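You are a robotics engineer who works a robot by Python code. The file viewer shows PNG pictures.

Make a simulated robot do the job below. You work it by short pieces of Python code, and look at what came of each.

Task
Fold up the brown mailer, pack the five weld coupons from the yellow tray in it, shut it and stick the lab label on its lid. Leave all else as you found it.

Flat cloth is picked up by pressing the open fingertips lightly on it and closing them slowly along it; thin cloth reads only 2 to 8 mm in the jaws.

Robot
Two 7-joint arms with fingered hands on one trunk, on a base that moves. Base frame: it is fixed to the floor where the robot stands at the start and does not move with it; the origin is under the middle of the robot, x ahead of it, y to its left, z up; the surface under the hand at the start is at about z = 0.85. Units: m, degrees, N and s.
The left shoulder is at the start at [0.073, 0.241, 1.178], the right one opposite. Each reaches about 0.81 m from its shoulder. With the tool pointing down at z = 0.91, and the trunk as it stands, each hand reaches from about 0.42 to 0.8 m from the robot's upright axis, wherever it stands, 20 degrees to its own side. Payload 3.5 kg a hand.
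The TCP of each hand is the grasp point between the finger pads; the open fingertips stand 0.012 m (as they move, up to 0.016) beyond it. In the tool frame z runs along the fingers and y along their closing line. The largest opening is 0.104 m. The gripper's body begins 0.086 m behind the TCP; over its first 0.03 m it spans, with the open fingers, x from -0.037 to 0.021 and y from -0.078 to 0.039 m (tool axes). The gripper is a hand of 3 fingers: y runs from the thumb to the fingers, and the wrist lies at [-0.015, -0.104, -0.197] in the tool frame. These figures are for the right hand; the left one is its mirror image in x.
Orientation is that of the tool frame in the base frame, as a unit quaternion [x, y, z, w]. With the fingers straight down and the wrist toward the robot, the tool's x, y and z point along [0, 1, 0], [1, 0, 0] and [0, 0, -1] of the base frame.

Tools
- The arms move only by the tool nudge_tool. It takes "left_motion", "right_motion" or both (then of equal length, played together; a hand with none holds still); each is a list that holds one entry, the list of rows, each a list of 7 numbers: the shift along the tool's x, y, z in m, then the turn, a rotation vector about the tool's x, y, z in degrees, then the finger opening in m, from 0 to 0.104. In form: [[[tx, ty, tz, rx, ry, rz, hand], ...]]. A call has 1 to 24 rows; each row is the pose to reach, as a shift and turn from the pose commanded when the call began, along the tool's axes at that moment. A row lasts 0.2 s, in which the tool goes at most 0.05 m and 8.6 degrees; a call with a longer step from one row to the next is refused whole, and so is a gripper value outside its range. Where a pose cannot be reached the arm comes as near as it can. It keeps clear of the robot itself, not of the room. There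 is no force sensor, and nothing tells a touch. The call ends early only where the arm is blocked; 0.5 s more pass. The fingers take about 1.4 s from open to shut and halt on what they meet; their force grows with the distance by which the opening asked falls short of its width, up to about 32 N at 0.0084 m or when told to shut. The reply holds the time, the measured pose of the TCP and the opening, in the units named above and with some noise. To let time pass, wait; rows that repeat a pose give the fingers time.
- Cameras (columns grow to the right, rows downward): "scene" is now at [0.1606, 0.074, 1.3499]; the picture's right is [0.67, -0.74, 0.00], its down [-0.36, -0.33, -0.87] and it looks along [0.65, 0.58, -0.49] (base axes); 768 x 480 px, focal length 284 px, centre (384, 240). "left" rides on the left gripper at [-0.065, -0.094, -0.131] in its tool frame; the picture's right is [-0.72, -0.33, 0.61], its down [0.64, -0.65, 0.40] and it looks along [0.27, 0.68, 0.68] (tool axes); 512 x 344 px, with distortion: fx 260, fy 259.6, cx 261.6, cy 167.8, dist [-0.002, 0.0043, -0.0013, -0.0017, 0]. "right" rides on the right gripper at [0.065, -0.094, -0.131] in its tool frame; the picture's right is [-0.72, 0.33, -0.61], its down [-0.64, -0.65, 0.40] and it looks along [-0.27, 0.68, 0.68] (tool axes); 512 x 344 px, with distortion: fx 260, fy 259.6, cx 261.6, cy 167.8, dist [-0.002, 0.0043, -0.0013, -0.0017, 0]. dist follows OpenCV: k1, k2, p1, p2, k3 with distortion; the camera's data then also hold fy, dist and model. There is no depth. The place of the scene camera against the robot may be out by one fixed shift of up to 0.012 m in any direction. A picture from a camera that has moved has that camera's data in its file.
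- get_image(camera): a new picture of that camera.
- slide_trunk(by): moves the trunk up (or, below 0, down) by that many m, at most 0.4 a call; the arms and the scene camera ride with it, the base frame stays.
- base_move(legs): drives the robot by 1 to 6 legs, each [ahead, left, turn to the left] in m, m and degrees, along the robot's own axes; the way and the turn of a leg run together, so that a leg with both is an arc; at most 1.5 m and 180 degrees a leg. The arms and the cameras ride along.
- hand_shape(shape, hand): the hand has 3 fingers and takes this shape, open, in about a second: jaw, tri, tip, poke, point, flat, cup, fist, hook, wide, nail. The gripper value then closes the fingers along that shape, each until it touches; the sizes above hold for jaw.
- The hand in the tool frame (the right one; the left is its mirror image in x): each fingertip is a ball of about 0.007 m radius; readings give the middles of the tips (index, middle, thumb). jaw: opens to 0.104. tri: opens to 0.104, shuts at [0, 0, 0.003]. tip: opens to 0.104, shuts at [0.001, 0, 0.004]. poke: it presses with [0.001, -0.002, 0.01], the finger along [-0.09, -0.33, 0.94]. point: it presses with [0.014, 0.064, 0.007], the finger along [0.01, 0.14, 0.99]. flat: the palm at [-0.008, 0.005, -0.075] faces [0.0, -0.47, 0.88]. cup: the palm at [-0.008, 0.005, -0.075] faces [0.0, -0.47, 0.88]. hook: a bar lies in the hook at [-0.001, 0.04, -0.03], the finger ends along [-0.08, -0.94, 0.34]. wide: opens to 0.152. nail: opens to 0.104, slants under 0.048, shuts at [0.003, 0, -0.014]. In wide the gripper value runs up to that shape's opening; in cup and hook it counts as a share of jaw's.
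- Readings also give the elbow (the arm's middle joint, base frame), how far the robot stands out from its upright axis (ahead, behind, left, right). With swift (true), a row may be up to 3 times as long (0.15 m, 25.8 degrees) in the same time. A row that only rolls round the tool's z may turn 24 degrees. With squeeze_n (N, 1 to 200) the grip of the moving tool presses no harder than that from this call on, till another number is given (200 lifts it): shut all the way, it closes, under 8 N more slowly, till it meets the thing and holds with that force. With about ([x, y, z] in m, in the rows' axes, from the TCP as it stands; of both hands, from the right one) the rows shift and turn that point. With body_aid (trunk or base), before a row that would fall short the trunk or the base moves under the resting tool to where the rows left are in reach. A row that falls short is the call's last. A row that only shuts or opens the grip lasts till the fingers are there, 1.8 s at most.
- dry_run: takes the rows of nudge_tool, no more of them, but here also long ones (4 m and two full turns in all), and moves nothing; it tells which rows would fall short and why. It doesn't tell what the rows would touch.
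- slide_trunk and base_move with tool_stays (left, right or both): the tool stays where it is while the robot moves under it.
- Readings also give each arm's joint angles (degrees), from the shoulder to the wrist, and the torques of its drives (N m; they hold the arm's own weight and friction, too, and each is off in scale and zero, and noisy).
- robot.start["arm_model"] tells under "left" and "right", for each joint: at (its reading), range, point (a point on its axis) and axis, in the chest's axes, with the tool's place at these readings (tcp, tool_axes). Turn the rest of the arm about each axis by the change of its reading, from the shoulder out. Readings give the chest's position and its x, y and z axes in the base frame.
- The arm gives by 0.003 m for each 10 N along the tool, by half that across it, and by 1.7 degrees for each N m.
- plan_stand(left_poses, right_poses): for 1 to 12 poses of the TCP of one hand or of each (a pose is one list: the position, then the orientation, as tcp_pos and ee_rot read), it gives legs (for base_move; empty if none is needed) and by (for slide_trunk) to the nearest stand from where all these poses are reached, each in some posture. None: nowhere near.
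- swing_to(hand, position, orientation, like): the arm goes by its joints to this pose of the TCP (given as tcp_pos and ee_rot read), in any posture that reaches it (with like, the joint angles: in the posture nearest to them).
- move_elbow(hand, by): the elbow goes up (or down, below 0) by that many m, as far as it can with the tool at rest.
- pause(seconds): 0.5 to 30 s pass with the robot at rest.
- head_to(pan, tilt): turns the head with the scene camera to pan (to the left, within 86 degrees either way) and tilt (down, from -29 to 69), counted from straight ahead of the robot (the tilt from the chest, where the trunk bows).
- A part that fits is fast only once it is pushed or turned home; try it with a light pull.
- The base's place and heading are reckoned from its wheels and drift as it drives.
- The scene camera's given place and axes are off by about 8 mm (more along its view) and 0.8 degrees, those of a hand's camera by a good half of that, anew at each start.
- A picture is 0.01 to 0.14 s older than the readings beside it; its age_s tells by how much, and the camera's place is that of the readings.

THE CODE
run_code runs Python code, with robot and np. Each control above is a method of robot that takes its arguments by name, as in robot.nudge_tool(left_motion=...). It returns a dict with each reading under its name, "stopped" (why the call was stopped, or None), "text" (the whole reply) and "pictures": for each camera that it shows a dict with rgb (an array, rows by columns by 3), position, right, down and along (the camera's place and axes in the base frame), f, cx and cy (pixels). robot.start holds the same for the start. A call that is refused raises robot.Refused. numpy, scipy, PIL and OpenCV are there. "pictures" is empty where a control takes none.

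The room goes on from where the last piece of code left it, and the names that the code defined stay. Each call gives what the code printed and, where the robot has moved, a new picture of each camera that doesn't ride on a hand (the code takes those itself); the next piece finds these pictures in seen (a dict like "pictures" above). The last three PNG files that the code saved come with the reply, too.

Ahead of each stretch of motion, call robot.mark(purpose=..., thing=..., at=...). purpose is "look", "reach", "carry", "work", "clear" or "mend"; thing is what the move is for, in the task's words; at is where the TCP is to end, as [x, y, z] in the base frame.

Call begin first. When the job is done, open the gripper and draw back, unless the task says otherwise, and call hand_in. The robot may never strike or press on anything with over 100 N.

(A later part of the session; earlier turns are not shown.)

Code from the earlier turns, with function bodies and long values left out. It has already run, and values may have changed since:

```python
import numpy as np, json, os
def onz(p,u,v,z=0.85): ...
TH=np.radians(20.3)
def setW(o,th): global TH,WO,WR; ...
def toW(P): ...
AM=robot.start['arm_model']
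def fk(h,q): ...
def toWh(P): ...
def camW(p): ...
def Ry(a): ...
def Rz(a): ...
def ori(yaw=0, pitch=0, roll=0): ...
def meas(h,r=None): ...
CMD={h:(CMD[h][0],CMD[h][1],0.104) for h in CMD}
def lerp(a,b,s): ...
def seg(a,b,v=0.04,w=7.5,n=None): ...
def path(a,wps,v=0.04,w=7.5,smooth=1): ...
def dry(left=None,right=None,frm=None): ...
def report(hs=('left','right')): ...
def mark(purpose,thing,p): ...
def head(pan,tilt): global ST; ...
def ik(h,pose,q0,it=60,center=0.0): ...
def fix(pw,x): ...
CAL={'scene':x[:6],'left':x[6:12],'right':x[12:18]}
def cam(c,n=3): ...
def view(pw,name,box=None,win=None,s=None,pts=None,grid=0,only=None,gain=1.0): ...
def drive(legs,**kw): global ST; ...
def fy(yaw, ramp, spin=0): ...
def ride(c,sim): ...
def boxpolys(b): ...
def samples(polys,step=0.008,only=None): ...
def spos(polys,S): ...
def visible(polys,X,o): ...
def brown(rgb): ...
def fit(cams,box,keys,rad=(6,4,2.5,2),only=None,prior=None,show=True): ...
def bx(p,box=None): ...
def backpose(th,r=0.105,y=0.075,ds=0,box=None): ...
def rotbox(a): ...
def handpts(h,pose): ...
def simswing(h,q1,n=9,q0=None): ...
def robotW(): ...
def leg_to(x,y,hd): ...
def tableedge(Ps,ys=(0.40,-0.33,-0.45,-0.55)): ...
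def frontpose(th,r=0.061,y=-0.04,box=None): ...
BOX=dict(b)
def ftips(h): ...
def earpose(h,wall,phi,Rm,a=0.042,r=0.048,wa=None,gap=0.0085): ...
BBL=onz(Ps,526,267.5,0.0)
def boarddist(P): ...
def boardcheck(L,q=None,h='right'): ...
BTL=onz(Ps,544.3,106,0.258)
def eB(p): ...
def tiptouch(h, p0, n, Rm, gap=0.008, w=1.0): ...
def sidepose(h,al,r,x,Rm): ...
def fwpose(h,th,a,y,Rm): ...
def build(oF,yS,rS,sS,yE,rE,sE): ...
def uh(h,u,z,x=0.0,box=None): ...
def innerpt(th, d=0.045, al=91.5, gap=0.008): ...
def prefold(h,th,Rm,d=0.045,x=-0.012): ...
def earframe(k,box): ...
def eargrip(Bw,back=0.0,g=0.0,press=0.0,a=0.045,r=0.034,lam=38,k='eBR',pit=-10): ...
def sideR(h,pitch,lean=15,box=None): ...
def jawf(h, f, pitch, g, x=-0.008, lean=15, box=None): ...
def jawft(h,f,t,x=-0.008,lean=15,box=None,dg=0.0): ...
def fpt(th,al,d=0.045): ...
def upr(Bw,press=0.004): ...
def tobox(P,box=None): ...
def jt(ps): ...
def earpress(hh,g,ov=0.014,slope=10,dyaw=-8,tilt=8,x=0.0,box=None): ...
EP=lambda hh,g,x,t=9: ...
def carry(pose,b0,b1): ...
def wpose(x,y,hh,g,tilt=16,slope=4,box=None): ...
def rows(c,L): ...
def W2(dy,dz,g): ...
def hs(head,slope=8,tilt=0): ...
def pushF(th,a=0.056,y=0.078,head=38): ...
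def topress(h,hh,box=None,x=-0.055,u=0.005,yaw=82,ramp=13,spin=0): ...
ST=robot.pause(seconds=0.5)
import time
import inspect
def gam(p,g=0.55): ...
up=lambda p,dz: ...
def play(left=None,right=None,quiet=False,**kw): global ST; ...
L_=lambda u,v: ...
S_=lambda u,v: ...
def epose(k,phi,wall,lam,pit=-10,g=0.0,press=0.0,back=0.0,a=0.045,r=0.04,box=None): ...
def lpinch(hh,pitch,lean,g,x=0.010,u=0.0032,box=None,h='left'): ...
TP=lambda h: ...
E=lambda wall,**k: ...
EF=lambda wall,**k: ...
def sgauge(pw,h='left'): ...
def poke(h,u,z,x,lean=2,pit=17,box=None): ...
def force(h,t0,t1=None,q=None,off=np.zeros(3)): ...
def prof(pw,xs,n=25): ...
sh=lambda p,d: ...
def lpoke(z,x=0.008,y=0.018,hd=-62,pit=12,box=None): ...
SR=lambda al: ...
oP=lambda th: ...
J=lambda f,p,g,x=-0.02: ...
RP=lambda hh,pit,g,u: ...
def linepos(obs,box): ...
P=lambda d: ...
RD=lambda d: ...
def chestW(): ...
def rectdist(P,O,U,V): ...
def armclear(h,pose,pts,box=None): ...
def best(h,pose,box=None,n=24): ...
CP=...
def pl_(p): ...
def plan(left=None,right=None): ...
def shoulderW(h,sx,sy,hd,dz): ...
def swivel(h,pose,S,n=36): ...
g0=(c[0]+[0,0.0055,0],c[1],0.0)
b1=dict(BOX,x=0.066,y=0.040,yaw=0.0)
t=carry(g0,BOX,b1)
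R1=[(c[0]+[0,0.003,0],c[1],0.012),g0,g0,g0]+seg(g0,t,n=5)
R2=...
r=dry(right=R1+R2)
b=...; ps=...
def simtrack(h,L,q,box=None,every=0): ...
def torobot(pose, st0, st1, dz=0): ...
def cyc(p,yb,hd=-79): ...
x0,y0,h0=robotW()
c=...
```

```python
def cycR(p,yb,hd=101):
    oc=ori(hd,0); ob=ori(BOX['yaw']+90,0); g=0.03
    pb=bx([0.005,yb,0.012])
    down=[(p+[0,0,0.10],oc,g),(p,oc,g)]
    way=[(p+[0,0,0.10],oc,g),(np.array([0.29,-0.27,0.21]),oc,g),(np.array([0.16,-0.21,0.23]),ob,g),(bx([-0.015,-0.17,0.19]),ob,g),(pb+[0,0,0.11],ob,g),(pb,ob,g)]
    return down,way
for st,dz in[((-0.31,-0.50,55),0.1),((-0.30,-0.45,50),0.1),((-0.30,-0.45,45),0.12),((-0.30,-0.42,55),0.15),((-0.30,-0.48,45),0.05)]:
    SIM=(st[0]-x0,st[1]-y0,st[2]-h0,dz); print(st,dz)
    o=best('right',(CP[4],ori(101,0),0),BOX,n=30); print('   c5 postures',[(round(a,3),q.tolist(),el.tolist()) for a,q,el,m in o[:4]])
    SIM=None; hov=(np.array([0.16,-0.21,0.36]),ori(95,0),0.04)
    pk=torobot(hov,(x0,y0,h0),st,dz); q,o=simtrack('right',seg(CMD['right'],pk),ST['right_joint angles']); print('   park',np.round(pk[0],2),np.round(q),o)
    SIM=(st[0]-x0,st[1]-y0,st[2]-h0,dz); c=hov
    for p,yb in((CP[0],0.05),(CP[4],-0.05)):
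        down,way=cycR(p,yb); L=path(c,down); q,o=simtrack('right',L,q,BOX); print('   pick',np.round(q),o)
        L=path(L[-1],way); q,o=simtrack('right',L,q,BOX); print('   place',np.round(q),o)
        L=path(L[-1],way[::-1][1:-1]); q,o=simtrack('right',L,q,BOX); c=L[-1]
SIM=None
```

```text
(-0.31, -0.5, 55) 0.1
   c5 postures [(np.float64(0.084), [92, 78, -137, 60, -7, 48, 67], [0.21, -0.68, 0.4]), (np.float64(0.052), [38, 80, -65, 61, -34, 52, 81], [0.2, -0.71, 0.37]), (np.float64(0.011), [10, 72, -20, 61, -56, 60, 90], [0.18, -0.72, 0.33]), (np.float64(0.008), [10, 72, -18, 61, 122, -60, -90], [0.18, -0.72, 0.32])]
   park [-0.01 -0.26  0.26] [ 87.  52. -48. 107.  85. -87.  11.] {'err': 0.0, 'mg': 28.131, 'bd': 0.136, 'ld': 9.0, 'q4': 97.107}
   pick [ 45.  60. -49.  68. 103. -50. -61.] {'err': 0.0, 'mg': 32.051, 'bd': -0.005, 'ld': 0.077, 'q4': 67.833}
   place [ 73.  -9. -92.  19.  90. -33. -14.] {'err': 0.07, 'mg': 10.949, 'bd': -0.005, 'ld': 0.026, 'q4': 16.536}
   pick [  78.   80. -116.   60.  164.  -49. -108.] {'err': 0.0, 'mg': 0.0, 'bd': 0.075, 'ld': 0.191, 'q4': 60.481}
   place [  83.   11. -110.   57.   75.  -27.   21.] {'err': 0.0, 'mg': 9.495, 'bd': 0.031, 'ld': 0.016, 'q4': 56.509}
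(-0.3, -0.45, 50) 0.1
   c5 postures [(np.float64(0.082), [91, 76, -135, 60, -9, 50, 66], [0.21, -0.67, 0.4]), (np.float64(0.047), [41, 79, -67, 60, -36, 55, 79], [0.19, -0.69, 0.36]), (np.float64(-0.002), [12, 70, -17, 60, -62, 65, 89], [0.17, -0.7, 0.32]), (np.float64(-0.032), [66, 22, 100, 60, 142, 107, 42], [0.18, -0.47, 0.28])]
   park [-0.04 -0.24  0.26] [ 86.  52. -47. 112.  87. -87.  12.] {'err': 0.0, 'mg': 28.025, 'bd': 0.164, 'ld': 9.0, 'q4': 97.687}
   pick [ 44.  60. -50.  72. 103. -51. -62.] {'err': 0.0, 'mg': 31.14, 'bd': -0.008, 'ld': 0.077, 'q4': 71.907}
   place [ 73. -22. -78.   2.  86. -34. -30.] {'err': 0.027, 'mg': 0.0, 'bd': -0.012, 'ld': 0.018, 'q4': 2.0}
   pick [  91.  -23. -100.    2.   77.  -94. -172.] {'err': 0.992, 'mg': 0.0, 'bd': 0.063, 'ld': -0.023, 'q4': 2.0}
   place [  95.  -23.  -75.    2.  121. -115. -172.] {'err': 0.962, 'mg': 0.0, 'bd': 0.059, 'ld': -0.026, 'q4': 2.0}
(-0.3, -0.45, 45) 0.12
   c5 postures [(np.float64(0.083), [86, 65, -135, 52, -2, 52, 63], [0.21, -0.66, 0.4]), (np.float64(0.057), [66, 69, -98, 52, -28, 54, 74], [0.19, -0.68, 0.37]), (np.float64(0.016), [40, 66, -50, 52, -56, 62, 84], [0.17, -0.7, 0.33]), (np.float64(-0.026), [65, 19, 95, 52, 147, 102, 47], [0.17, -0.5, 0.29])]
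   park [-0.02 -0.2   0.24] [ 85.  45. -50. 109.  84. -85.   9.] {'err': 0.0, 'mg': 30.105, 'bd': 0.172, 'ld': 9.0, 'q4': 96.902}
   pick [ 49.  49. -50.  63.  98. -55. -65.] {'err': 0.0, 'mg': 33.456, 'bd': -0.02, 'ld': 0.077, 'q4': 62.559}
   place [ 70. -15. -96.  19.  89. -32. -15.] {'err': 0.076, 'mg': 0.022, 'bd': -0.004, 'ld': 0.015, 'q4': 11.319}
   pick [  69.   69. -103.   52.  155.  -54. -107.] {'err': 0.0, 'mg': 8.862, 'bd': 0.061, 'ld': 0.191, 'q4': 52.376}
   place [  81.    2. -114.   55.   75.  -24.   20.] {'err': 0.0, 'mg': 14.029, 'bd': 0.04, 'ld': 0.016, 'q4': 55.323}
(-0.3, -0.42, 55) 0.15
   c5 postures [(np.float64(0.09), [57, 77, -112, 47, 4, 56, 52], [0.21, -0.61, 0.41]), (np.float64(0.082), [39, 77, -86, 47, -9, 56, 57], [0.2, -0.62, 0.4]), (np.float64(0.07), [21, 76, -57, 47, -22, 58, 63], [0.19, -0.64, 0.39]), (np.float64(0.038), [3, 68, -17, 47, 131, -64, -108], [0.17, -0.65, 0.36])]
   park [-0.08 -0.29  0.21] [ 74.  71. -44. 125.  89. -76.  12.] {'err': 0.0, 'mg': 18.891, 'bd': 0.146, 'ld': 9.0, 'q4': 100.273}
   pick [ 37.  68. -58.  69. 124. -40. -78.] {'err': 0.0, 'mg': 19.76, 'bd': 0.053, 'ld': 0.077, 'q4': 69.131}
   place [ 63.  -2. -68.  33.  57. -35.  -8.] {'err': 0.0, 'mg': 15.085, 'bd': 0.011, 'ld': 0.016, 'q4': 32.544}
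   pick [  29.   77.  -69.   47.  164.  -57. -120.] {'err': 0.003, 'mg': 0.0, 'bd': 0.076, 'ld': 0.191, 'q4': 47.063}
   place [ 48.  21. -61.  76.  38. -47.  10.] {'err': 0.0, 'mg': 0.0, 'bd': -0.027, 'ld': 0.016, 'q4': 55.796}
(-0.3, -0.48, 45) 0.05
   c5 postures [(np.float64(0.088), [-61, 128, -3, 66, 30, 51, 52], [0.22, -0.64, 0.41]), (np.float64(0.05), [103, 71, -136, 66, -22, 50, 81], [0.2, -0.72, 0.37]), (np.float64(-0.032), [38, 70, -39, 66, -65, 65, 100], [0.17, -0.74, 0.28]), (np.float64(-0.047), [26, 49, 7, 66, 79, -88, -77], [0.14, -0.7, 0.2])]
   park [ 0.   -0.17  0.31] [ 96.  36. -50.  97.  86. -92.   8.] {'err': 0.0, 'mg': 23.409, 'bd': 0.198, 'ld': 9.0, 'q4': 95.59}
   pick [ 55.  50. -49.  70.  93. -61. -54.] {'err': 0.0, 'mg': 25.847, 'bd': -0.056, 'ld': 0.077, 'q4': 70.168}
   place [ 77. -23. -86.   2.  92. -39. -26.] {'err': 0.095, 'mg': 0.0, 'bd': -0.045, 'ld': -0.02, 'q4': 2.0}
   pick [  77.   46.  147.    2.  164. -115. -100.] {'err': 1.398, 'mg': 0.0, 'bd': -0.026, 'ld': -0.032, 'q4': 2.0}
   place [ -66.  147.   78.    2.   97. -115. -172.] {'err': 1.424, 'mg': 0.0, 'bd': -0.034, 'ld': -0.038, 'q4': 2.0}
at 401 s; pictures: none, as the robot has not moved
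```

```python
def setelbow(h,pose,q,dh):
    # move along the arm's self-motion till the elbow has risen by dh (or a limit comes)
    q,e,pts=ik(h,pose,q); z0=pts[3][2]; rg=np.array(AM[h]['range'])
    for i in range(120):
        if (pts[3][2]-z0)*np.sign(dh)>=abs(dh): break
        p,Rm,P_s,ax=fk(h,q); J=np.vstack([np.cross(ax,p-P_s).T,0.3*ax.T]); n=np.linalg.svd(J)[2][-1]
        c=[]
        for s in(1,-1):
            q2,e2,p2=ik(h,pose,q+s*3*n); c.append((p2[3][2]*np.sign(dh)-(1 if e2>1e-3 else 0),q2,p2))
        bst=max(c,key=lambda t:t[0])
        if bst[0]<=pts[3][2]*np.sign(dh)+1e-5 or np.min(np.minimum(bst[1]-rg[:,0],rg[:,1]-bst[1]))<8: break
        q,pts=bst[1],bst[2]
    return q
def OC(hd=101,lean=8): return Rz(hd-90)@Ry(-lean)@ori(90,0)
def cycR(p,yb,lean=8):
    oc=OC(101,lean); ob=OC(BOX['yaw']+90,lean); g=0.03
    pb=bx([0.008,yb,0.012])
    down=[(p+[-0.01,0,0.10],oc,g),(p,oc,g)]
    way=[down[0],(np.array([0.28,-0.26,0.22]),oc,g),(np.array([0.16,-0.20,0.24]),ob,g),(bx([-0.01,-0.15,0.19]),ob,g),(pb+[-0.008,0,0.11],ob,g),(pb,ob,g)]
    return down,way
res=[]; t0=time.time()
for sy in(-0.40,-0.34,-0.28):
  for sh_ in(35,45,55):
    for dz in(0.10,0.16,0.22):
      for de in(0.0,0.08):
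        st=(-0.30,sy,sh_)
        SIM=None; hov=(np.array([0.16,-0.20,0.36]),OC(95),0.04)
        pk=torobot(hov,(x0,y0,h0),st,dz); q,o0=simtrack('right',seg(CMD['right'],pk),ST['right_joint angles'])
        SIM=(st[0]-x0,st[1]-y0,st[2]-h0,dz); c=hov
        if de: q=setelbow('right',hov,q,de)
        os_=[]
        for p,yb in((CP[0],0.045),(CP[4],-0.05)):
            down,way=cycR(p,yb); L=path(c,down,v=0.05); L+=path(L[-1],way,v=0.05); L+=path(L[-1],way[::-1][1:-2],v=0.05); c=L[-1]
            q,o=simtrack('right',L,q,BOX); os_.append(o)
            if o['err']>0.003: break
        else: res.append((min(o['bd'] for o in os_),min(o['mg'] for o in os_),min(o['q4'] for o in os_),min(o['ld'] for o in os_),sy,sh_,dz,de,o0['mg']))
SIM=None; print(time.time()-t0)
for r in sorted(res,reverse=True)[:16]: print(r)
```

```text
29.15552520751953
(0.021, 8.252, 51.427, 0.022, -0.34, 35, 0.1, 0.08, 25.825)
(0.021, 0.0, 42.419, 0.022, -0.4, 45, 0.1, 0.08, 24.96)
(0.021, 0.0, 31.225, 0.022, -0.34, 35, 0.16, 0.08, 21.54)
(0.017, 0.0, 40.578, 0.016, -0.28, 35, 0.1, 0.08, 18.861)
(-0.005, 6.311, 31.179, 0.022, -0.34, 35, 0.16, 0.0, 21.54)
(-0.017, 0.0, 41.611, 0.022, -0.34, 45, 0.16, 0.0, 12.312)
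(-0.027, 14.116, 51.419, 0.022, -0.34, 35, 0.1, 0.0, 25.825)
(-0.034, 15.36, 42.391, 0.022, -0.4, 45, 0.1, 0.0, 24.96)
(-0.036, 0.0, 64.167, 0.019, -0.4, 55, 0.1, 0.08, 16.382)
(-0.041, 7.452, 40.727, 0.022, -0.28, 35, 0.1, 0.0, 18.861)
(-0.055, 2.763, 57.764, 0.022, -0.34, 45, 0.1, 0.0, 16.903)
at 401 s; pictures: none, as the robot has not moved
```

```python
st=(-0.30,-0.34,35); dz=0.13
SIM=None; hov=(np.array([0.16,-0.20,0.36]),OC(95),0.04)
pk=torobot(hov,(x0,y0,h0),st,dz); q,o0=simtrack('right',seg(CMD['right'],pk),ST['right_joint angles']); print(np.round(q))
SIM=(st[0]-x0,st[1]-y0,st[2]-h0,dz); c=hov
q=setelbow('right',hov,q,0.08); print(np.round(q))
for p,yb in((CP[0],0.045),(CP[4],-0.05)):
    down,way=cycR(p,yb); L=path(c,down,v=0.05); L+=path(L[-1],way,v=0.05); L+=path(L[-1],way[::-1][1:-2],v=0.05); c=L[-1]
    q,o=simtrack('right',L,q,BOX,every=2)
SIM=None
```

```text
[ 84.  48. -50. 121.  83. -84.   5.]
[110.  55. -83. 121.  92. -65.   6.]
    0 [ 0.18 -0.22  0.32] [105  60 -85 120  91 -61  -1] elb [ 0.18 -0.6   0.48] 0.106 0.071 0.0
    2 [ 0.23 -0.25  0.25] [ 96  67 -88 115  92 -52 -18] elb [ 0.17 -0.63  0.45] 0.075 0.11 0.0
    4 [ 0.28 -0.29  0.18] [ 88  69 -91 104  99 -45 -39] elb [ 0.16 -0.64  0.43] 0.037 0.156 0.0001
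    6 [ 0.32 -0.32  0.11] [ 79  66 -91  88 112 -42 -62] elb [ 0.16 -0.63  0.41] 0.065 0.207 0.0001
    8 [ 0.33 -0.32  0.05] [ 70  60 -89  76 119 -38 -75] elb [ 0.17 -0.61  0.37] 0.045 0.219 0.0
    10 [ 0.33 -0.32  0.05] [ 70  60 -90  76 119 -38 -75] elb [ 0.17 -0.61  0.37] 0.045 0.219 0.0
    12 [ 0.32 -0.32  0.11] [ 80  65 -92  87 113 -42 -63] elb [ 0.16 -0.63  0.41] 0.067 0.207 0.0
    14 [ 0.29 -0.28  0.18] [ 90  66 -92  97 105 -46 -46] elb [ 0.17 -0.63  0.43] 0.054 0.161 0.0
    16 [ 0.24 -0.24  0.23] [ 97  63 -94 110  92 -47 -21] elb [ 0.18 -0.62  0.45] 0.062 0.097 0.0
    18 [ 0.16 -0.2   0.23] [ 99  56 -96 124  71 -50  13] elb [ 0.19 -0.58  0.46] 0.102 0.037 0.0001
    20 [ 0.09 -0.14  0.21] [ 95  41 -97 125  55 -55  34] elb [ 0.2  -0.5   0.44] 0.115 0.033 0.0
    22 [ 0.06 -0.07  0.18] [ 91  25 -98 114  49 -57  40] elb [ 0.19 -0.42  0.41] 0.096 0.061 0.0
    24 [0.06 0.01 0.15] [ 88  11 -98  93  52 -52  34] elb [ 0.16 -0.35  0.4 ] 0.081 0.056 0.0
    26 [0.06 0.07 0.12] [ 84  -3 -99  69  57 -45  24] elb [ 0.11 -0.3   0.38] 0.079 0.048 0.0001
    28 [0.06 0.08 0.05] [  77   -8 -102   53   58  -36   17] elb [ 0.08 -0.28  0.34] 0.071 0.043 0.0001
    30 [0.06 0.08 0.05] [  77   -8 -102   53   58  -36   17] elb [ 0.08 -0.28  0.34] 0.072 0.043 0.0002
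    32 [0.06 0.07 0.12] [  85   -3 -100   69   58  -44   24] elb [ 0.11 -0.3   0.38] 0.08 0.048 0.0
    34 [0.06 0.01 0.15] [ 89  11 -99  93  52 -51  35] elb [ 0.16 -0.35  0.4 ] 0.085 0.056 0.0001
    36 [ 0.06 -0.07  0.18] [ 92  25 -99 114  49 -56  41] elb [ 0.19 -0.42  0.42] 0.1 0.061 0.0
    38 [ 0.09 -0.14  0.21] [ 97  41 -99 125  55 -54  35] elb [ 0.2  -0.5   0.44] 0.117 0.033 0.0
    40 [ 0.16 -0.2   0.24] [ 103   56 -100  125   72  -49   14] elb [ 0.19 -0.58  0.47] 0.104 0.042 0.0001
    0 [ 0.19 -0.24  0.22] [ 102   65 -102  124   77  -45    2] elb [ 0.17 -0.62  0.46] 0.064 0.076 0.0001
    2 [ 0.24 -0.32  0.19] [  99   77 -104  117   94  -41  -29] elb [ 0.14 -0.68  0.45] 0.026 0.165 0.0001
    4 [ 0.29 -0.4   0.16] [  95   83 -105  103  114  -43  -62] elb [ 0.12 -0.7   0.45] 0.033 0.259 0.0001
    6 [ 0.34 -0.48  0.13] [  89   82 -105   82  133  -50  -91] elb [ 0.12 -0.7   0.44] 0.083 0.353 0.0001
    8 [ 0.37 -0.52  0.08] [  81   75 -106   62  148  -55 -111] elb [ 0.14 -0.67  0.42] 0.077 0.402 0.0001
    10 [ 0.38 -0.52  0.01] [  69   63 -104   44  160  -56 -123] elb [ 0.15 -0.63  0.37] 0.04 0.407 0.0001
    12 [ 0.37 -0.52  0.08] [  82   75 -108   62  149  -55 -111] elb [ 0.14 -0.67  0.42] 0.078 0.402 0.0
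    14 [ 0.35 -0.47  0.13] [  93   80 -108   78  136  -52  -93] elb [ 0.13 -0.69  0.44] 0.097 0.355 0.0
    16 [ 0.32 -0.39  0.17] [ 100   77 -109   92  123  -47  -71] elb [ 0.14 -0.68  0.45] 0.072 0.266 0.0
    18 [ 0.29 -0.3   0.2 ] [ 105   69 -109  100  112  -44  -50] elb [ 0.16 -0.64  0.46] 0.065 0.178 0.0
    20 [ 0.24 -0.24  0.23] [ 112   62 -113  110   98  -40  -22] elb [ 0.18 -0.61  0.48] 0.062 0.097 0.0001
    22 [ 0.16 -0.2   0.23] [ 115   54 -115  124   73  -41   18] elb [ 0.19 -0.57  0.5 ] 0.102 0.037 0.0
    24 [ 0.09 -0.14  0.21] [ 108   38 -112  125   55  -46   43] elb [ 0.2  -0.49  0.49] 0.129 0.033 0.0001
    26 [ 0.06 -0.08  0.17] [ 101   23 -111  115   48  -48   50] elb [ 0.19 -0.41  0.46] 0.117 0.059 0.0
    28 [ 0.06 -0.02  0.12] [  94   13 -112   97   48  -42   46] elb [ 0.16 -0.36  0.42] 0.098 0.051 0.0
    30 [ 0.07 -0.01  0.05] [  86    9 -115   85   42  -36   46] elb [ 0.15 -0.35  0.38] 0.057 0.037 0.0
    32 [ 0.07 -0.01  0.05] [  86    9 -115   85   42  -36   46] elb [ 0.15 -0.35  0.38] 0.057 0.037 0.0
    34 [ 0.06 -0.02  0.12] [  94   13 -112   97   48  -42   46] elb [ 0.16 -0.36  0.43] 0.098 0.051 0.0
    36 [ 0.06 -0.08  0.17] [ 101   23 -111  115   48  -48   50] elb [ 0.19 -0.41  0.46] 0.117 0.059 0.0
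    38 [ 0.09 -0.14  0.21] [ 109   38 -113  125   55  -46   43] elb [ 0.2  -0.49  0.49] 0.13 0.033 0.0001
    40 [ 0.16 -0.2   0.24] [ 119   53 -119  125   74  -39   19] elb [ 0.18 -0.57  0.52] 0.104 0.042 0.0001
at 401 s; pictures: none, as the robot has not moved
```

```python
def trunk(by,**kw):
    global ST
    old={h:meas(h) for h in CMD}; ST=robot.slide_trunk(by=by,**kw)
    for h in CMD:
        p,Rm,g=meas(h); p0,R0_,_=old[h]; c=CMD[h]; CMD[h]=(p+Rm@R0_.T@(c[0]-p0),Rm@R0_.T@c[1],c[2])
    print('trunk stopped',ST['stopped'],ST['chest position'],ST['chest axes'][0],ST['trunk travel left (down, up)'])
def elbow(h,by):
    global ST
    ST=robot.move_elbow(hand=h,by=by); print('elbow',ST['stopped'],ST[h+'_joint angles'],np.round(toWh(ST[h+'_elbow']),3))
def cycR(p,yb,lean=6,hd=101,hb=0.012):
    oc=OC(hd,lean); ob=OC(BOX['yaw']+90,lean); g=0.03
    pb=bx([0.008,yb,hb]); k=np.clip((-0.32-p[1])/0.2,0,1)
    way=[(p+[0,0,0.09],oc,g),(p+[-0.01,0.045,0.20],oc,g),(np.array([0.22,-0.23-0.06*k,0.265]),lerp((p,oc,g),(p,ob,g),0.5)[1],g),(bx([0.0,-0.16,0.215]),ob,g),(pb+[-0.008,-0.01,0.115],ob,g),(pb,ob,g)]
    return [(p,oc,g)]+way
for st,dz in(((-0.28,-0.35,38),0.16),((-0.28,-0.35,33),0.14),((-0.28,-0.37,40),0.13)):
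    SIM=None; hov=(np.array([0.17,-0.22,0.35]),OC(97,6),0.04)
    pk=torobot(hov,(x0,y0,h0),st,dz); q,o0=simtrack('right',seg(CMD['right'],pk),ST['right_joint angles']); print(st,dz,np.round(pk[0],3),np.round(q),o0)
    SIM=(st[0]-x0,st[1]-y0,st[2]-h0,dz); q=setelbow('right',hov,q,0.08); print(np.round(q)); c=hov
    for i,yb in enumerate((0.055,0.025,-0.005,-0.03,-0.055)):
        w=cycR(CP[i],yb); L=path(c,([w[2],w[1],w[0]] if i==0 else [w[4],w[3],w[2],w[1],w[0]]),v=0.05); q,o=simtrack('right',L,q,BOX); qa=q
        L=path(L[-1],w[1:]+[w[5]],v=0.05); c=L[-1]; q,o2=simtrack('right',L,q,BOX); print('  ',i,np.round(qa),o,o2)
SIM=None
```

```text
(-0.28, -0.35, 38) 0.16 [-0.08  -0.212  0.19 ] [ 76.  57. -50. 127.  83. -78.   4.] {'err': 0.0, 'mg': 17.052, 'bd': 0.179, 'ld': 9.0, 'q4': 101.488}
[108.  63. -88. 127.  91. -60.   5.]
   0 [ 62.  57. -90.  70. 127. -33. -84.] {'err': 0.0, 'mg': 21.029, 'bd': 0.053, 'ld': 0.088, 'q4': 69.815} {'err': 0.0, 'mg': 9.664, 'bd': 0.078, 'ld': 0.02, 'q4': 39.204}
   1 [  68.   61. -101.   67.  144.  -34. -100.] {'err': 0.0, 'mg': 16.248, 'bd': 0.065, 'ld': 0.021, 'q4': 67.086} {'err': 0.0, 'mg': 16.248, 'bd': 0.076, 'ld': 0.021, 'q4': 55.129}
   2 [  74.   63. -115.   63.  162.  -37. -115.] {'err': 0.0, 'mg': 2.012, 'bd': 0.063, 'ld': 0.026, 'q4': 62.863} {'err': 0.0, 'mg': 9.475, 'bd': 0.063, 'ld': 0.023, 'q4': 66.601}
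   3 [  69.   65. -111.   57.  164.  -44. -121.] {'err': 0.0, 'mg': 0.0, 'bd': 0.052, 'ld': 0.03, 'q4': 56.91} {'err': 0.0, 'mg': 7.923, 'bd': 0.052, 'ld': 0.024, 'q4': 66.932}
   4 [  62.   66. -103.   47.  164.  -53. -125.] {'err': 0.0, 'mg': 0.0, 'bd': 0.042, 'ld': 0.031, 'q4': 46.626} {'err': 0.0, 'mg': 7.15, 'bd': 0.027, 'ld': 0.03, 'q4': 58.441}
(-0.28, -0.35, 33) 0.14 [-0.065 -0.174  0.21 ] [ 81.  47. -51. 121.  84. -81.   2.] {'err': 0.0, 'mg': 22.919, 'bd': 0.201, 'ld': 9.0, 'q4': 99.819}
[107.  55. -84. 121.  93. -62.   3.]
   0 [ 65.  51. -86.  68. 118. -38. -78.] {'err': 0.0, 'mg': 26.524, 'bd': 0.032, 'ld': 0.088, 'q4': 68.377} {'err': 0.0, 'mg': 1.106, 'bd': 0.059, 'ld': 0.02, 'q4': 29.634}
   1 [ 69.  56. -95.  66. 132. -39. -90.] {'err': 0.0, 'mg': 20.654, 'bd': 0.045, 'ld': 0.021, 'q4': 66.16} {'err': 0.0, 'mg': 10.622, 'bd': 0.07, 'ld': 0.021, 'q4': 50.007}
   2 [  73.   59. -105.   62.  146.  -41. -103.] {'err': 0.0, 'mg': 17.526, 'bd': 0.055, 'ld': 0.026, 'q4': 62.476} {'err': 0.0, 'mg': 15.451, 'bd': 0.063, 'ld': 0.026, 'q4': 62.809}
   3 [  78.   60. -117.   57.  161.  -45. -116.] {'err': 0.0, 'mg': 2.876, 'bd': 0.052, 'ld': 0.03, 'q4': 57.217} {'err': 0.0, 'mg': 9.359, 'bd': 0.052, 'ld': 0.028, 'q4': 66.403}
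   4 [  74.   61. -114.   48.  164.  -53. -122.] {'err': 0.0, 'mg': 0.0, 'bd': 0.042, 'ld': 0.031, 'q4': 47.711} {'err': 0.0, 'mg': 6.862, 'bd': 0.042, 'ld': 0.031, 'q4': 58.462}
(-0.28, -0.37, 40) 0.13 [-0.073 -0.212  0.22 ] [ 80.  55. -49. 125.  85. -82.   7.] {'err': 0.0, 'mg': 19.492, 'bd': 0.185, 'ld': 9.0, 'q4': 99.924}
[112.  62. -86. 124.  94. -63.   7.]
   0 [ 67.  61. -93.  77. 123. -32. -76.] {'err': 0.0, 'mg': 22.595, 'bd': 0.054, 'ld': 0.088, 'q4': 76.659} {'err': 0.0, 'mg': 10.825, 'bd': 0.073, 'ld': 0.02, 'q4': 41.575}
   1 [  72.   66. -103.   75.  138.  -32.  -91.] {'err': 0.0, 'mg': 16.764, 'bd': 0.064, 'ld': 0.021, 'q4': 74.633} {'err': 0.0, 'mg': 16.766, 'bd': 0.06, 'ld': 0.021, 'q4': 57.156}
   2 [  79.   68. -115.   71.  155.  -35. -106.] {'err': 0.0, 'mg': 9.469, 'bd': 0.063, 'ld': 0.026, 'q4': 71.277} {'err': 0.0, 'mg': 15.764, 'bd': 0.063, 'ld': 0.021, 'q4': 68.64}
   3 [  81.   71. -122.   67.  164.  -40. -117.] {'err': 0.0, 'mg': 0.0, 'bd': 0.052, 'ld': 0.03, 'q4': 66.524} {'err': 0.0, 'mg': 10.308, 'bd': 0.052, 'ld': 0.023, 'q4': 74.457}
   4 [  73.   73. -113.   59.  164.  -48. -121.] {'err': 0.0, 'mg': 0.0, 'bd': 0.042, 'ld': 0.031, 'q4': 58.549} {'err': 0.0, 'mg': 9.831, 'bd': 0.028, 'ld': 0.029, 'q4': 67.257}
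at 401 s; pictures: none, as the robot has not moved
```

```python
st=(-0.28,-0.37,38); dz=0.15; SIM=None
hov=(np.array([0.17,-0.23,0.35]),OC(97,6),0.04)
pk=torobot(hov,(x0,y0,h0),st,dz); print(np.round(pk[0],3))
c=CMD['right']; L=path(c,[(c[0]+[-0.03,-0.03,0.04],lerp(c,pk,0.3)[1],0.04),pk],v=0.045)
r=dry(right=L)
if 'every row' in r['text']:
    mark('reach','weld coupons in the yellow tray',hov[0])
    play(right=L,quiet=True); trunk(dz); report()
    elbow('right',0.08)
```

```text
[-0.073 -0.205  0.2  ]
every row is in reach
right fingertips at the last pose, as now bent (base frame): [[0.169, 0.381, 1.046], [0.186, 0.378, 1.047], [0.167, 0.336, 1.047]]
trunk stopped None [-0.2851, 0.369, 1.3271] [0.9376, 0.3439, -0.051] [-0.424, 0.33]
left tcp [-0.0997  0.1995  0.3197] err mm [0.1 0.9 0. ] rot [-0.1 -0.2 -0.4] g 0.0002 q [46.5, 76.3, -34.9, 130.8, 83.6, -56.7, 6.8]
   tips tool [[-0.0038, 0.0001, 0.0029], [0.0095, -0.0033, -0.0463], [-0.0066, -0.0029, -0.0406]] 
   tips W [[-0.1019, 0.1964, 0.3169], [-0.1009, 0.2143, 0.3647], [-0.1114, 0.202, 0.3591]] tq [7.29, 6.08, 5.38, 0.26, -0.02, 0.56, 0.06] elb [-0.38  0.5   0.43]
right tcp [-0.0732 -0.204   0.3481] err mm [ 1.4 -1.2 -0.3] rot [ 0.2 -0.1  0. ] g 0.0405 q [68.1, 47.6, -44.0, 116.9, 79.9, -84.1, -0.9]
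   tips tool [[0.0059, 0.0268, 0.0041], [-0.0106, 0.0281, 0.0044], [-0.0004, -0.0277, 0.003]] 
   tips W [[-0.0631, -0.1785, 0.3435], [-0.0486, -0.1864, 0.3449], [-0.0876, -0.2276, 0.3451]] tq [8.72, 2.08, 5.51, 0.98, 0.08, 0.54, 0.15] elb [-0.28 -0.48  0.4 ]
elbow None [90.5, 56.3, -74.0, 116.9, 88.6, -66.1, 0.8] [-0.302 -0.506  0.482]
at 406 s; pictures: scene
```

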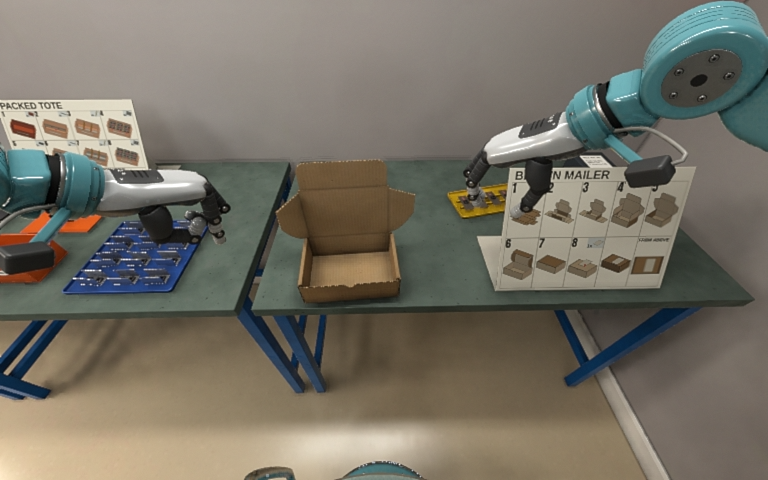

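```python
x0,y0,h0=robotW(); print(x0,y0,h0, np.round(chestW()[0],3))
ps=cam('scene',6); b=fit([ps],BOX,['x','y','yaw','F','B'])
print('thing at bottom',[np.round(onz(ps,270,470,z),3) for z in(0.55,0.5,0.45,0.0)],np.round(ps['position'],3))
for st in((-0.28,-0.37,42),(-0.26,-0.37,42),(-0.26,-0.39,47),(-0.275,-0.39,50)):
    SIM=(st[0]-x0,st[1]-y0,st[2]-h0,0); M=Rz(st[2]-h0); c=CMD['right']; c=(M@(c[0]-[x0,y0,0])+[st[0],st[1],0],M@c[1],c[2]); print(st,np.round(c[0],3))
    q=np.array(ST['right_joint angles'])
    for i,yb in enumerate((0.05,0.023,-0.004,-0.03,-0.055)):
        w=cycR(CP[i],yb,hd=[100,100,97,95,93][i]); L=path(c,([w[2],w[1],w[0]] if i==0 else [w[4],w[3],w[2],w[1],w[0]]),v=0.05); q,o=simtrack('right',L,q,BOX); qa=q; bd=armclear('right',w[0],ik('right',w[0],q)[2])[0]
        L=path(L[-1],w[1:]+[w[5]],v=0.05); c=L[-1]; q,o2=simtrack('right',L,q,BOX); print('  ',i,np.round(qa),round(bd,3),list(o.values()),list(o2.values()))
SIM=None
```

```text
-0.5088022788597113 -0.02413550321324267 -1.7899999999999991 [-0.493 -0.025  0.481]
{'x': 0.0605, 'y': 0.0387, 'yaw': 3.9, 'F': 84.9, 'B': 86.6} n [548] med 0.43
thing at bottom [array([-0.382, -0.009,  0.55 ]), array([-0.378,  0.006,  0.5  ]), array([-0.374,  0.021,  0.45 ]), array([-0.338,  0.159,  0.   ])] [-0.387 -0.029  0.615]
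(-0.28, -0.37, 42) [ 0.157 -0.198  0.348]
   0 [ 50.  55. -76.  64. 117. -38. -78.] 0.03 [0.0, 29.928, 0.03, 0.069, 63.904] [1.243, 0.0, 0.058, -0.002, 2.0]
   1 [ 127.  -23.  -90.    2.   86. -114. -172.] 0.103 [1.176, 0.0, 0.076, 0.021, 2.0] [1.241, 0.0, 0.076, 0.018, 2.0]
   2 [  64.  -23.  -90.    2.   98. -110. -172.] 0.104 [0.869, 0.0, 0.063, -0.034, 2.0] [0.861, 0.0, 0.063, -0.038, 2.0]
   3 [170. 110. 147.  74. 114. -52. -84.] -0.039 [1.398, 0.0, -0.039, -0.029, 2.0] [0.919, 0.0, -0.008, 0.03, 79.65]
   4 [  83.   43.  147.    2.  164. -115.  172.] 0.105 [0.687, 0.0, 0.021, 0.031, 2.147] [0.926, 0.0, 0.042, -0.038, 2.0]
(-0.26, -0.37, 42) [ 0.177 -0.198  0.348]
   0 [ 50.  57. -78.  71. 115. -34. -73.] 0.043 [0.0, 29.111, 0.043, 0.075, 70.869] [0.012, 0.0, 0.066, 0.02, 11.83]
   1 [ 55.  63. -88.  69. 132. -33. -88.] 0.058 [0.0, 20.779, 0.058, 0.021, 69.385] [0.0, 15.015, 0.065, 0.021, 43.197]
   2 [  60.   67. -100.   68.  148.  -32.  -99.] 0.067 [0.0, 16.399, 0.063, 0.026, 68.451] [0.0, 19.538, 0.057, 0.026, 56.645]
   3 [  65.   70. -112.   66.  164.  -34. -113.] 0.074 [0.0, 0.0, 0.052, 0.03, 65.588] [0.0, 10.057, 0.052, 0.028, 66.551]
   4 [  56.   73. -102.   60.  164.  -40. -116.] 0.068 [0.0, 0.0, 0.042, 0.031, 59.81] [0.0, 9.175, 0.024, 0.031, 69.183]
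(-0.26, -0.39, 47) [ 0.16  -0.181  0.348]
   0 [ 49.  63. -80.  75. 117. -29. -71.] 0.059 [0.0, 28.13, 0.059, 0.058, 74.696] [0.0, 2.051, 0.066, 0.02, 11.316]
   1 [ 54.  68. -91.  74. 136. -29. -88.] 0.072 [0.0, 19.487, 0.072, 0.021, 73.51] [0.0, 18.2, 0.062, 0.021, 43.446]
   2 [  61.   72. -105.   73.  155.  -28. -103.] 0.082 [0.0, 8.659, 0.063, 0.026, 72.786] [0.0, 17.871, 0.057, 0.026, 56.929]
   3 [  59.   76. -106.   70.  164.  -31. -112.] 0.082 [0.0, 0.0, 0.052, 0.03, 70.233] [0.0, 11.877, 0.034, 0.027, 66.879]
   4 [  43.   78.  -89.   65.  164.  -37. -115.] 0.076 [0.0, 0.0, 0.042, 0.031, 65.007] [0.0, 7.912, -0.011, 0.031, 73.836]
(-0.275, -0.39, 50) [ 0.134 -0.159  0.348]
   0 [ 48.  66. -80.  73. 124. -29. -77.] 0.059 [0.0, 27.435, 0.059, 0.034, 72.983] [0.0, 14.357, 0.067, 0.02, 29.146]
   1 [ 53.  70. -92.  71. 144. -29. -95.] 0.072 [0.0, 18.698, 0.072, 0.021, 71.292] [0.0, 18.7, 0.06, 0.021, 48.266]
   2 [  62.   74. -108.   70.  164.  -29. -110.] 0.082 [0.0, 0.0, 0.063, 0.026, 70.071] [0.0, 12.043, 0.057, 0.026, 60.381]
   3 [  47.   78.  -93.   67.  164.  -34. -113.] 0.076 [0.0, 0.0, 0.052, 0.03, 67.032] [0.0, 9.549, 0.008, 0.03, 69.68]
   4 [  28.   79.  -73.   61.  164.  -40. -116.] 0.07 [0.006, 0.0, 0.042, 0.031, 61.084] [0.0, 3.213, -0.031, 0.031, 70.314]
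at 406 s; pictures: none, as the robot has not moved
```

```python
head(-32,58); ps=cam('scene',3); view(gam(ps,0.8),'s.png',grid=50)
for st in((-0.26,-0.33,42),(-0.255,-0.34,40),(-0.26,-0.35,45)):
    SIM=(st[0]-x0,st[1]-y0,st[2]-h0,0); M=Rz(st[2]-h0); c=CMD['right']; c=(M@(c[0]-[x0,y0,0])+[st[0],st[1],0],M@c[1],c[2]); print(st,np.round(c[0],3))
    q=np.array(ST['right_joint angles'])
    for i,yb in enumerate((0.05,0.023,-0.004,-0.03,-0.055)):
        w=cycR(CP[i],yb,hd=[100,98,95,91,89][i]); L=path(c,([w[2],w[1],w[0]] if i==0 else [w[4],w[3],w[2],w[1],w[0]]),v=0.05); q,o=simtrack('right',L,q,BOX); qa=q; bd=armclear('right',w[0],ik('right',w[0],q)[2])[0]
        L=path(L[-1],w[1:]+[w[5]],v=0.05); c=L[-1]; q,o2=simtrack('right',L,q,BOX); print('  ',i,np.round(qa),round(bd,3),list(o.values()),list(o2.values()))
SIM=None
```

```text
(-0.26, -0.33, 42) [ 0.177 -0.158  0.348]
   0 [ 49.  63. -79.  73. 122. -33. -80.] 0.048 [0.0, 27.974, 0.048, 0.051, 73.306] [0.0, 14.476, 0.055, 0.02, 50.592]
   1 [ 52.  68. -88.  72. 137. -33. -93.] 0.057 [0.0, 13.771, 0.057, 0.021, 71.55] [0.0, 13.772, 0.038, 0.021, 62.128]
   2 [  57.   71. -100.   69.  153.  -33. -105.] 0.066 [0.0, 10.637, 0.063, 0.026, 69.113] [0.0, 12.67, 0.035, 0.021, 71.438]
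   3 [  57.   75. -104.   66.  164.  -35. -114.] 0.067 [0.0, 0.0, 0.052, 0.03, 66.024] [0.0, 10.62, 0.023, 0.024, 74.759]
   4 [  44.   76.  -89.   59.  164.  -41. -117.] 0.06 [0.0, 0.0, 0.042, 0.031, 58.616] [0.0, 7.332, -0.018, 0.031, 68.134]
(-0.255, -0.34, 40) [ 0.188 -0.184  0.348]
   0 [ 50.  59. -78.  72. 117. -35. -76.] 0.042 [0.0, 28.681, 0.042, 0.071, 72.285] [0.0, 12.498, 0.058, 0.02, 41.203]
   1 [ 52.  64. -86.  71. 131. -33. -88.] 0.053 [0.0, 16.59, 0.053, 0.021, 71.143] [0.0, 16.591, 0.047, 0.021, 55.276]
   2 [ 57.  68. -96.  69. 146. -33. -99.] 0.062 [0.0, 15.444, 0.062, 0.026, 69.327] [0.0, 15.445, 0.039, 0.025, 65.799]
   3 [  64.   71. -110.   67.  164.  -33. -112.] 0.069 [0.0, 0.199, 0.052, 0.03, 66.933] [0.0, 10.85, 0.049, 0.024, 74.234]
   4 [  54.   74.  -99.   60.  164.  -39. -115.] 0.062 [0.0, 0.0, 0.042, 0.031, 60.281] [0.0, 9.136, 0.011, 0.031, 69.599]
(-0.26, -0.35, 45) [ 0.168 -0.156  0.348]
   0 [ 48.  65. -81.  75. 122. -30. -78.] 0.056 [0.0, 27.561, 0.056, 0.045, 75.299] [0.0, 15.224, 0.058, 0.02, 46.487]
   1 [ 52.  70. -90.  74. 139. -29. -92.] 0.066 [0.0, 14.212, 0.061, 0.021, 74.007] [0.0, 14.213, 0.042, 0.021, 59.097]
   2 [  59.   74. -103.   72.  157.  -29. -107.] 0.075 [0.0, 6.676, 0.063, 0.026, 72.039] [0.0, 13.078, 0.039, 0.02, 68.975]
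   3 [  53.   77.  -99.   69.  164.  -32. -113.] 0.073 [0.0, 0.0, 0.052, 0.03, 69.443] [0.0, 11.1, 0.008, 0.025, 77.045]
   4 [  35.   79.  -81.   63.  164.  -38. -116.] 0.066 [0.001, 0.0, 0.042, 0.031, 62.846] [0.0, 5.656, -0.027, 0.031, 71.887]
at 407 s; pictures: scene, s.png
```

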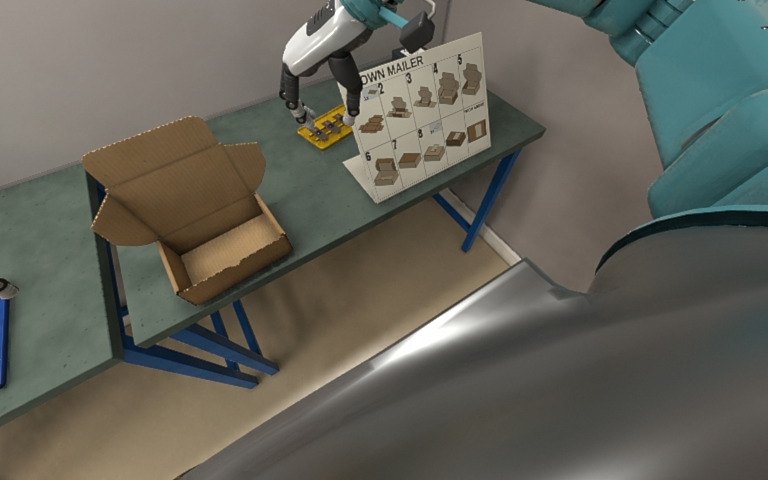

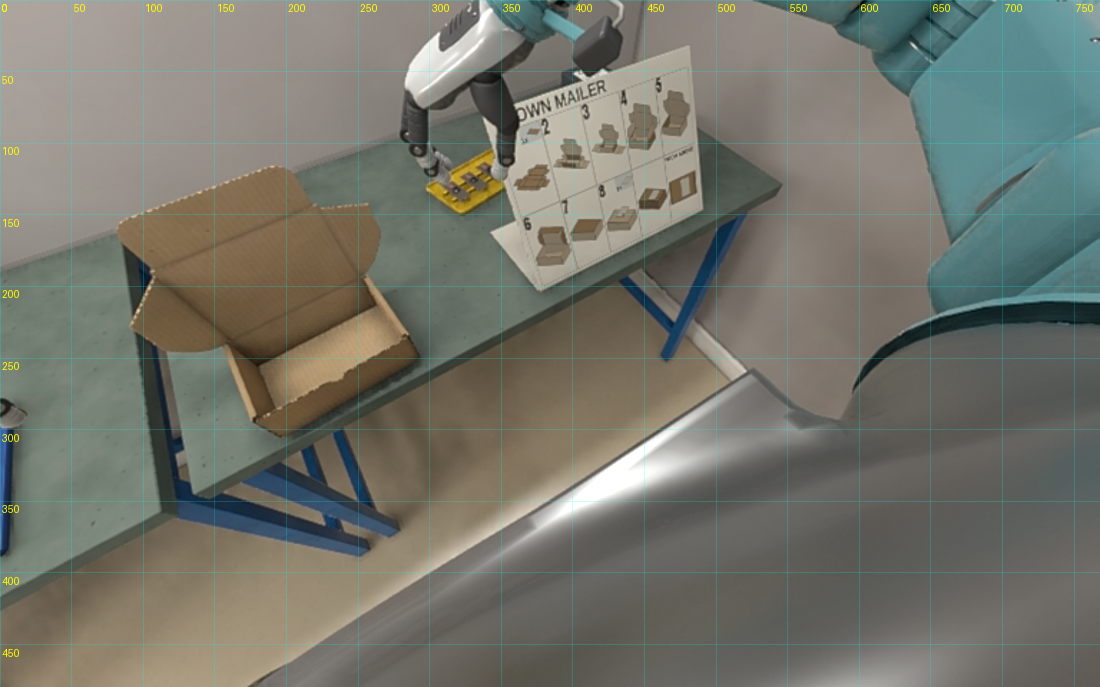

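```python
st=(-0.262,-0.355,43); leg=leg_to(*st); print(leg)
drive([leg]); head(-8,47); report()
ps=cam('scene',6); view(gam(ps,0.8),'s.png',box=BOX,pts=CP+[BBL,BTL])
pr=cam('right',6); view(gam(pr,0.8),'r.png',box=BOX,pts=CP+[BBL,BTL])
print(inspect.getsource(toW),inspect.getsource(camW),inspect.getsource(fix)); print(TH,WR,CAL)
```

```text
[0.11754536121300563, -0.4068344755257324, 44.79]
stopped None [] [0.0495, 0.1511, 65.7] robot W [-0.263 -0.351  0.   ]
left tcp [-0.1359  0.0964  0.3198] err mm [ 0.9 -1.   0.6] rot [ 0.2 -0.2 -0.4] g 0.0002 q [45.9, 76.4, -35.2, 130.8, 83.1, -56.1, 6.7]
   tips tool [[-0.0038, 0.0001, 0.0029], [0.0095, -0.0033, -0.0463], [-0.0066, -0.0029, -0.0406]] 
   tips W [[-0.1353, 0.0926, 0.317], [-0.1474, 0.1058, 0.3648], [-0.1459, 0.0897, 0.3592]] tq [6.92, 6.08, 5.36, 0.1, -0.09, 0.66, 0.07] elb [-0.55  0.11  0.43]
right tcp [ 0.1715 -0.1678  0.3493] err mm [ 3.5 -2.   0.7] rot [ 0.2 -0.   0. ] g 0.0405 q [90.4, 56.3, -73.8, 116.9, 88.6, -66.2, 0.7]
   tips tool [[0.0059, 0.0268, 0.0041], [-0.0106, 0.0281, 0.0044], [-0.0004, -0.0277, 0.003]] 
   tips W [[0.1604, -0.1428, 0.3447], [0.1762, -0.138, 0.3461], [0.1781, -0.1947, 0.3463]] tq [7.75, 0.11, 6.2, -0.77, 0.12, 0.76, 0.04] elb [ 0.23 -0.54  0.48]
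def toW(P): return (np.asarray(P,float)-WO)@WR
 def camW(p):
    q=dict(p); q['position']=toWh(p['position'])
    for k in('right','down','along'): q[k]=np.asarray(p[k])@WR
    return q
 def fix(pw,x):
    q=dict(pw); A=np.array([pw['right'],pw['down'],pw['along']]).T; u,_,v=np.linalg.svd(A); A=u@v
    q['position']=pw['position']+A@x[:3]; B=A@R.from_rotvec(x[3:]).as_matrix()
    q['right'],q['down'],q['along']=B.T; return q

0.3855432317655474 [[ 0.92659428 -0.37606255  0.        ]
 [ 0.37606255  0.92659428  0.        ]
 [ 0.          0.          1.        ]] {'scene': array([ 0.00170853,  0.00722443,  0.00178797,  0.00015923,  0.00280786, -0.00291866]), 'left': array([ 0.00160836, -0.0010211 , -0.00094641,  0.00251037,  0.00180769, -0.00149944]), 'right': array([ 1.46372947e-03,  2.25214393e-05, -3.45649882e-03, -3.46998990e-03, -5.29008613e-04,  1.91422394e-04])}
at 411 s; pictures: scene, s.png, r.png
```

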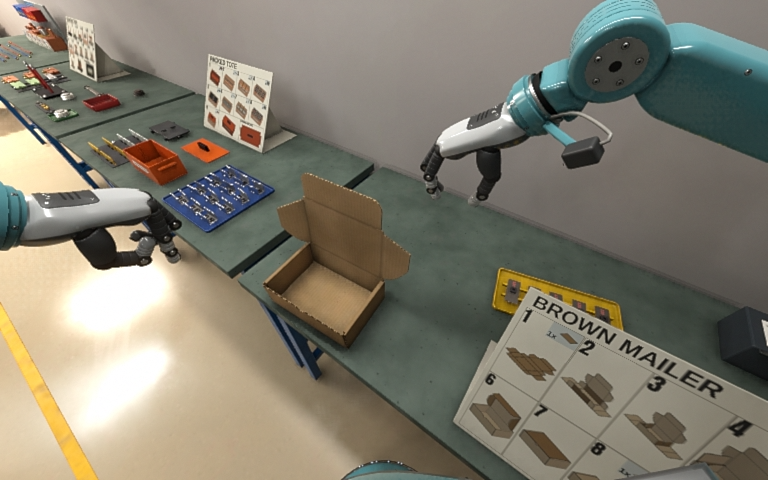

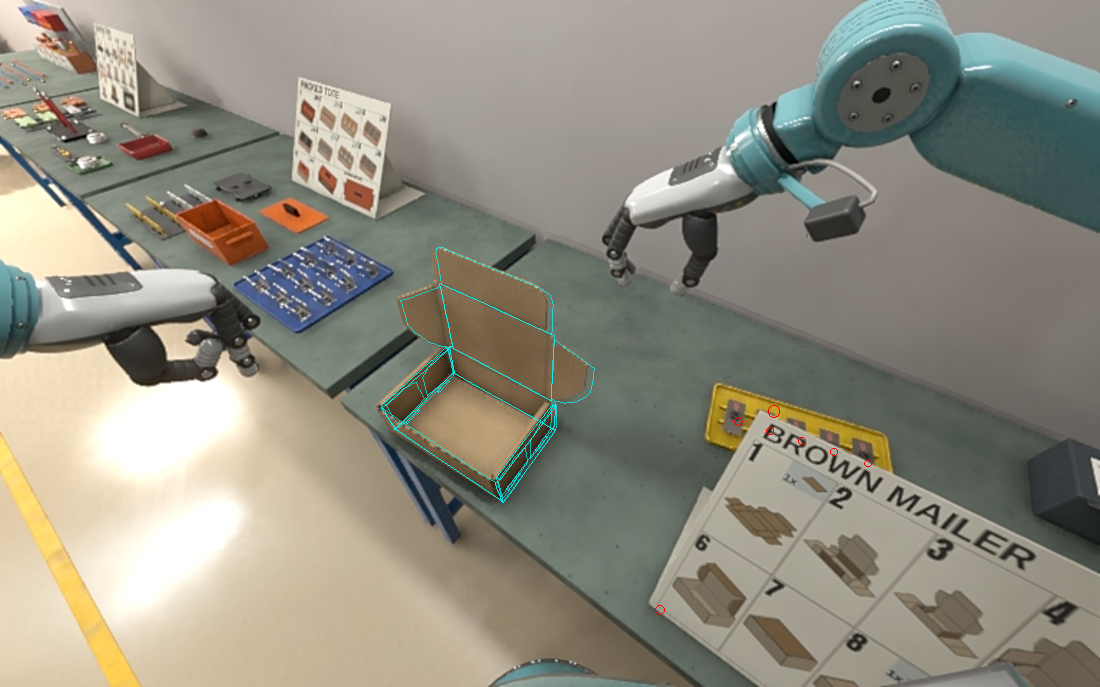

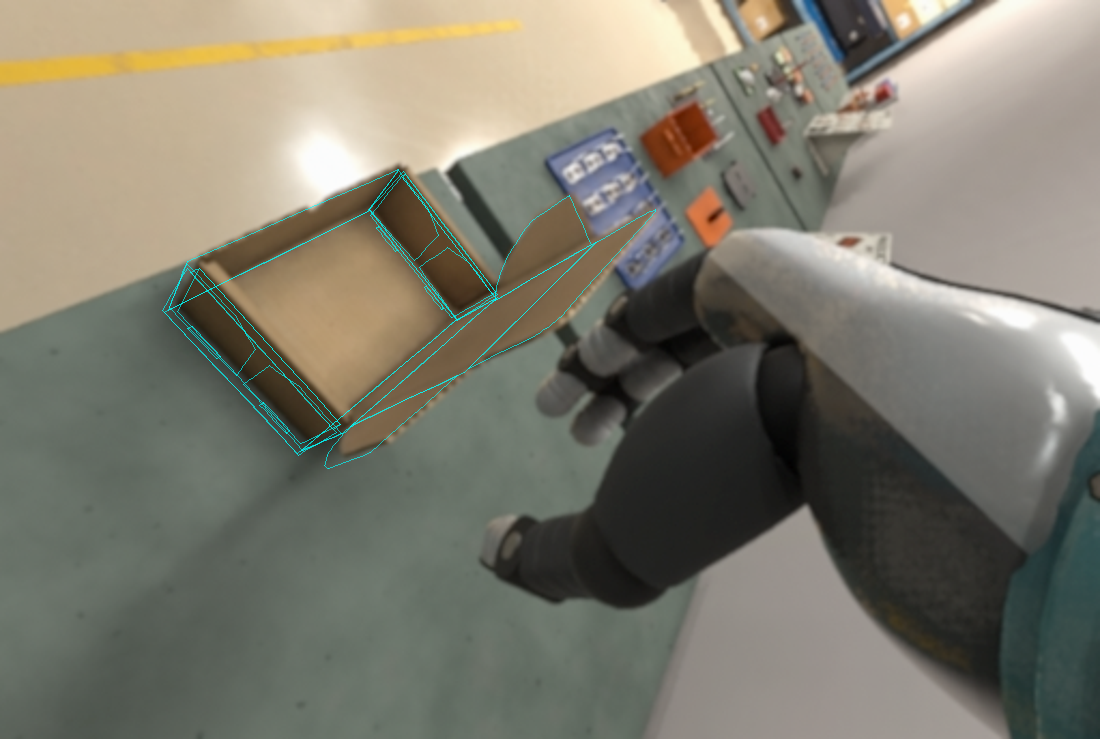

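```python
ps=cam('scene',16); pr=cam('right',16)
b=fit([ps],BOX,['x','y','yaw','F','B','lid','oR','oL','dR'],rad=(4,2.5,2))
b2=fit([pr],b,['x','y','yaw','F','B','lid','oR','oL','dR'],rad=(6,4,2.5,2))
view(gam(ps,0.7),'s.png',win=(255,230,405,355))
view(gam(pr,0.7),'r.png',win=(65,65,245,225))
view(gam(pr,0.7),'r2.png',box=b2,win=(65,65,245,225))
```

```text
{'x': 0.0562, 'y': 0.0462, 'yaw': 3.8, 'F': 86.5, 'B': 85.1, 'lid': 2.2, 'oR': 85.0, 'oL': 94.9, 'dR': -0.7} n [616] med 0.3
{'x': 0.0579, 'y': 0.0474, 'yaw': 4.2, 'F': 86.3, 'B': 87.1, 'lid': -0.9, 'oR': 91.2, 'oL': 90.4, 'dR': -0.2} n [491] med 0.43
at 411 s; pictures: s.png, r.png, r2.png
```

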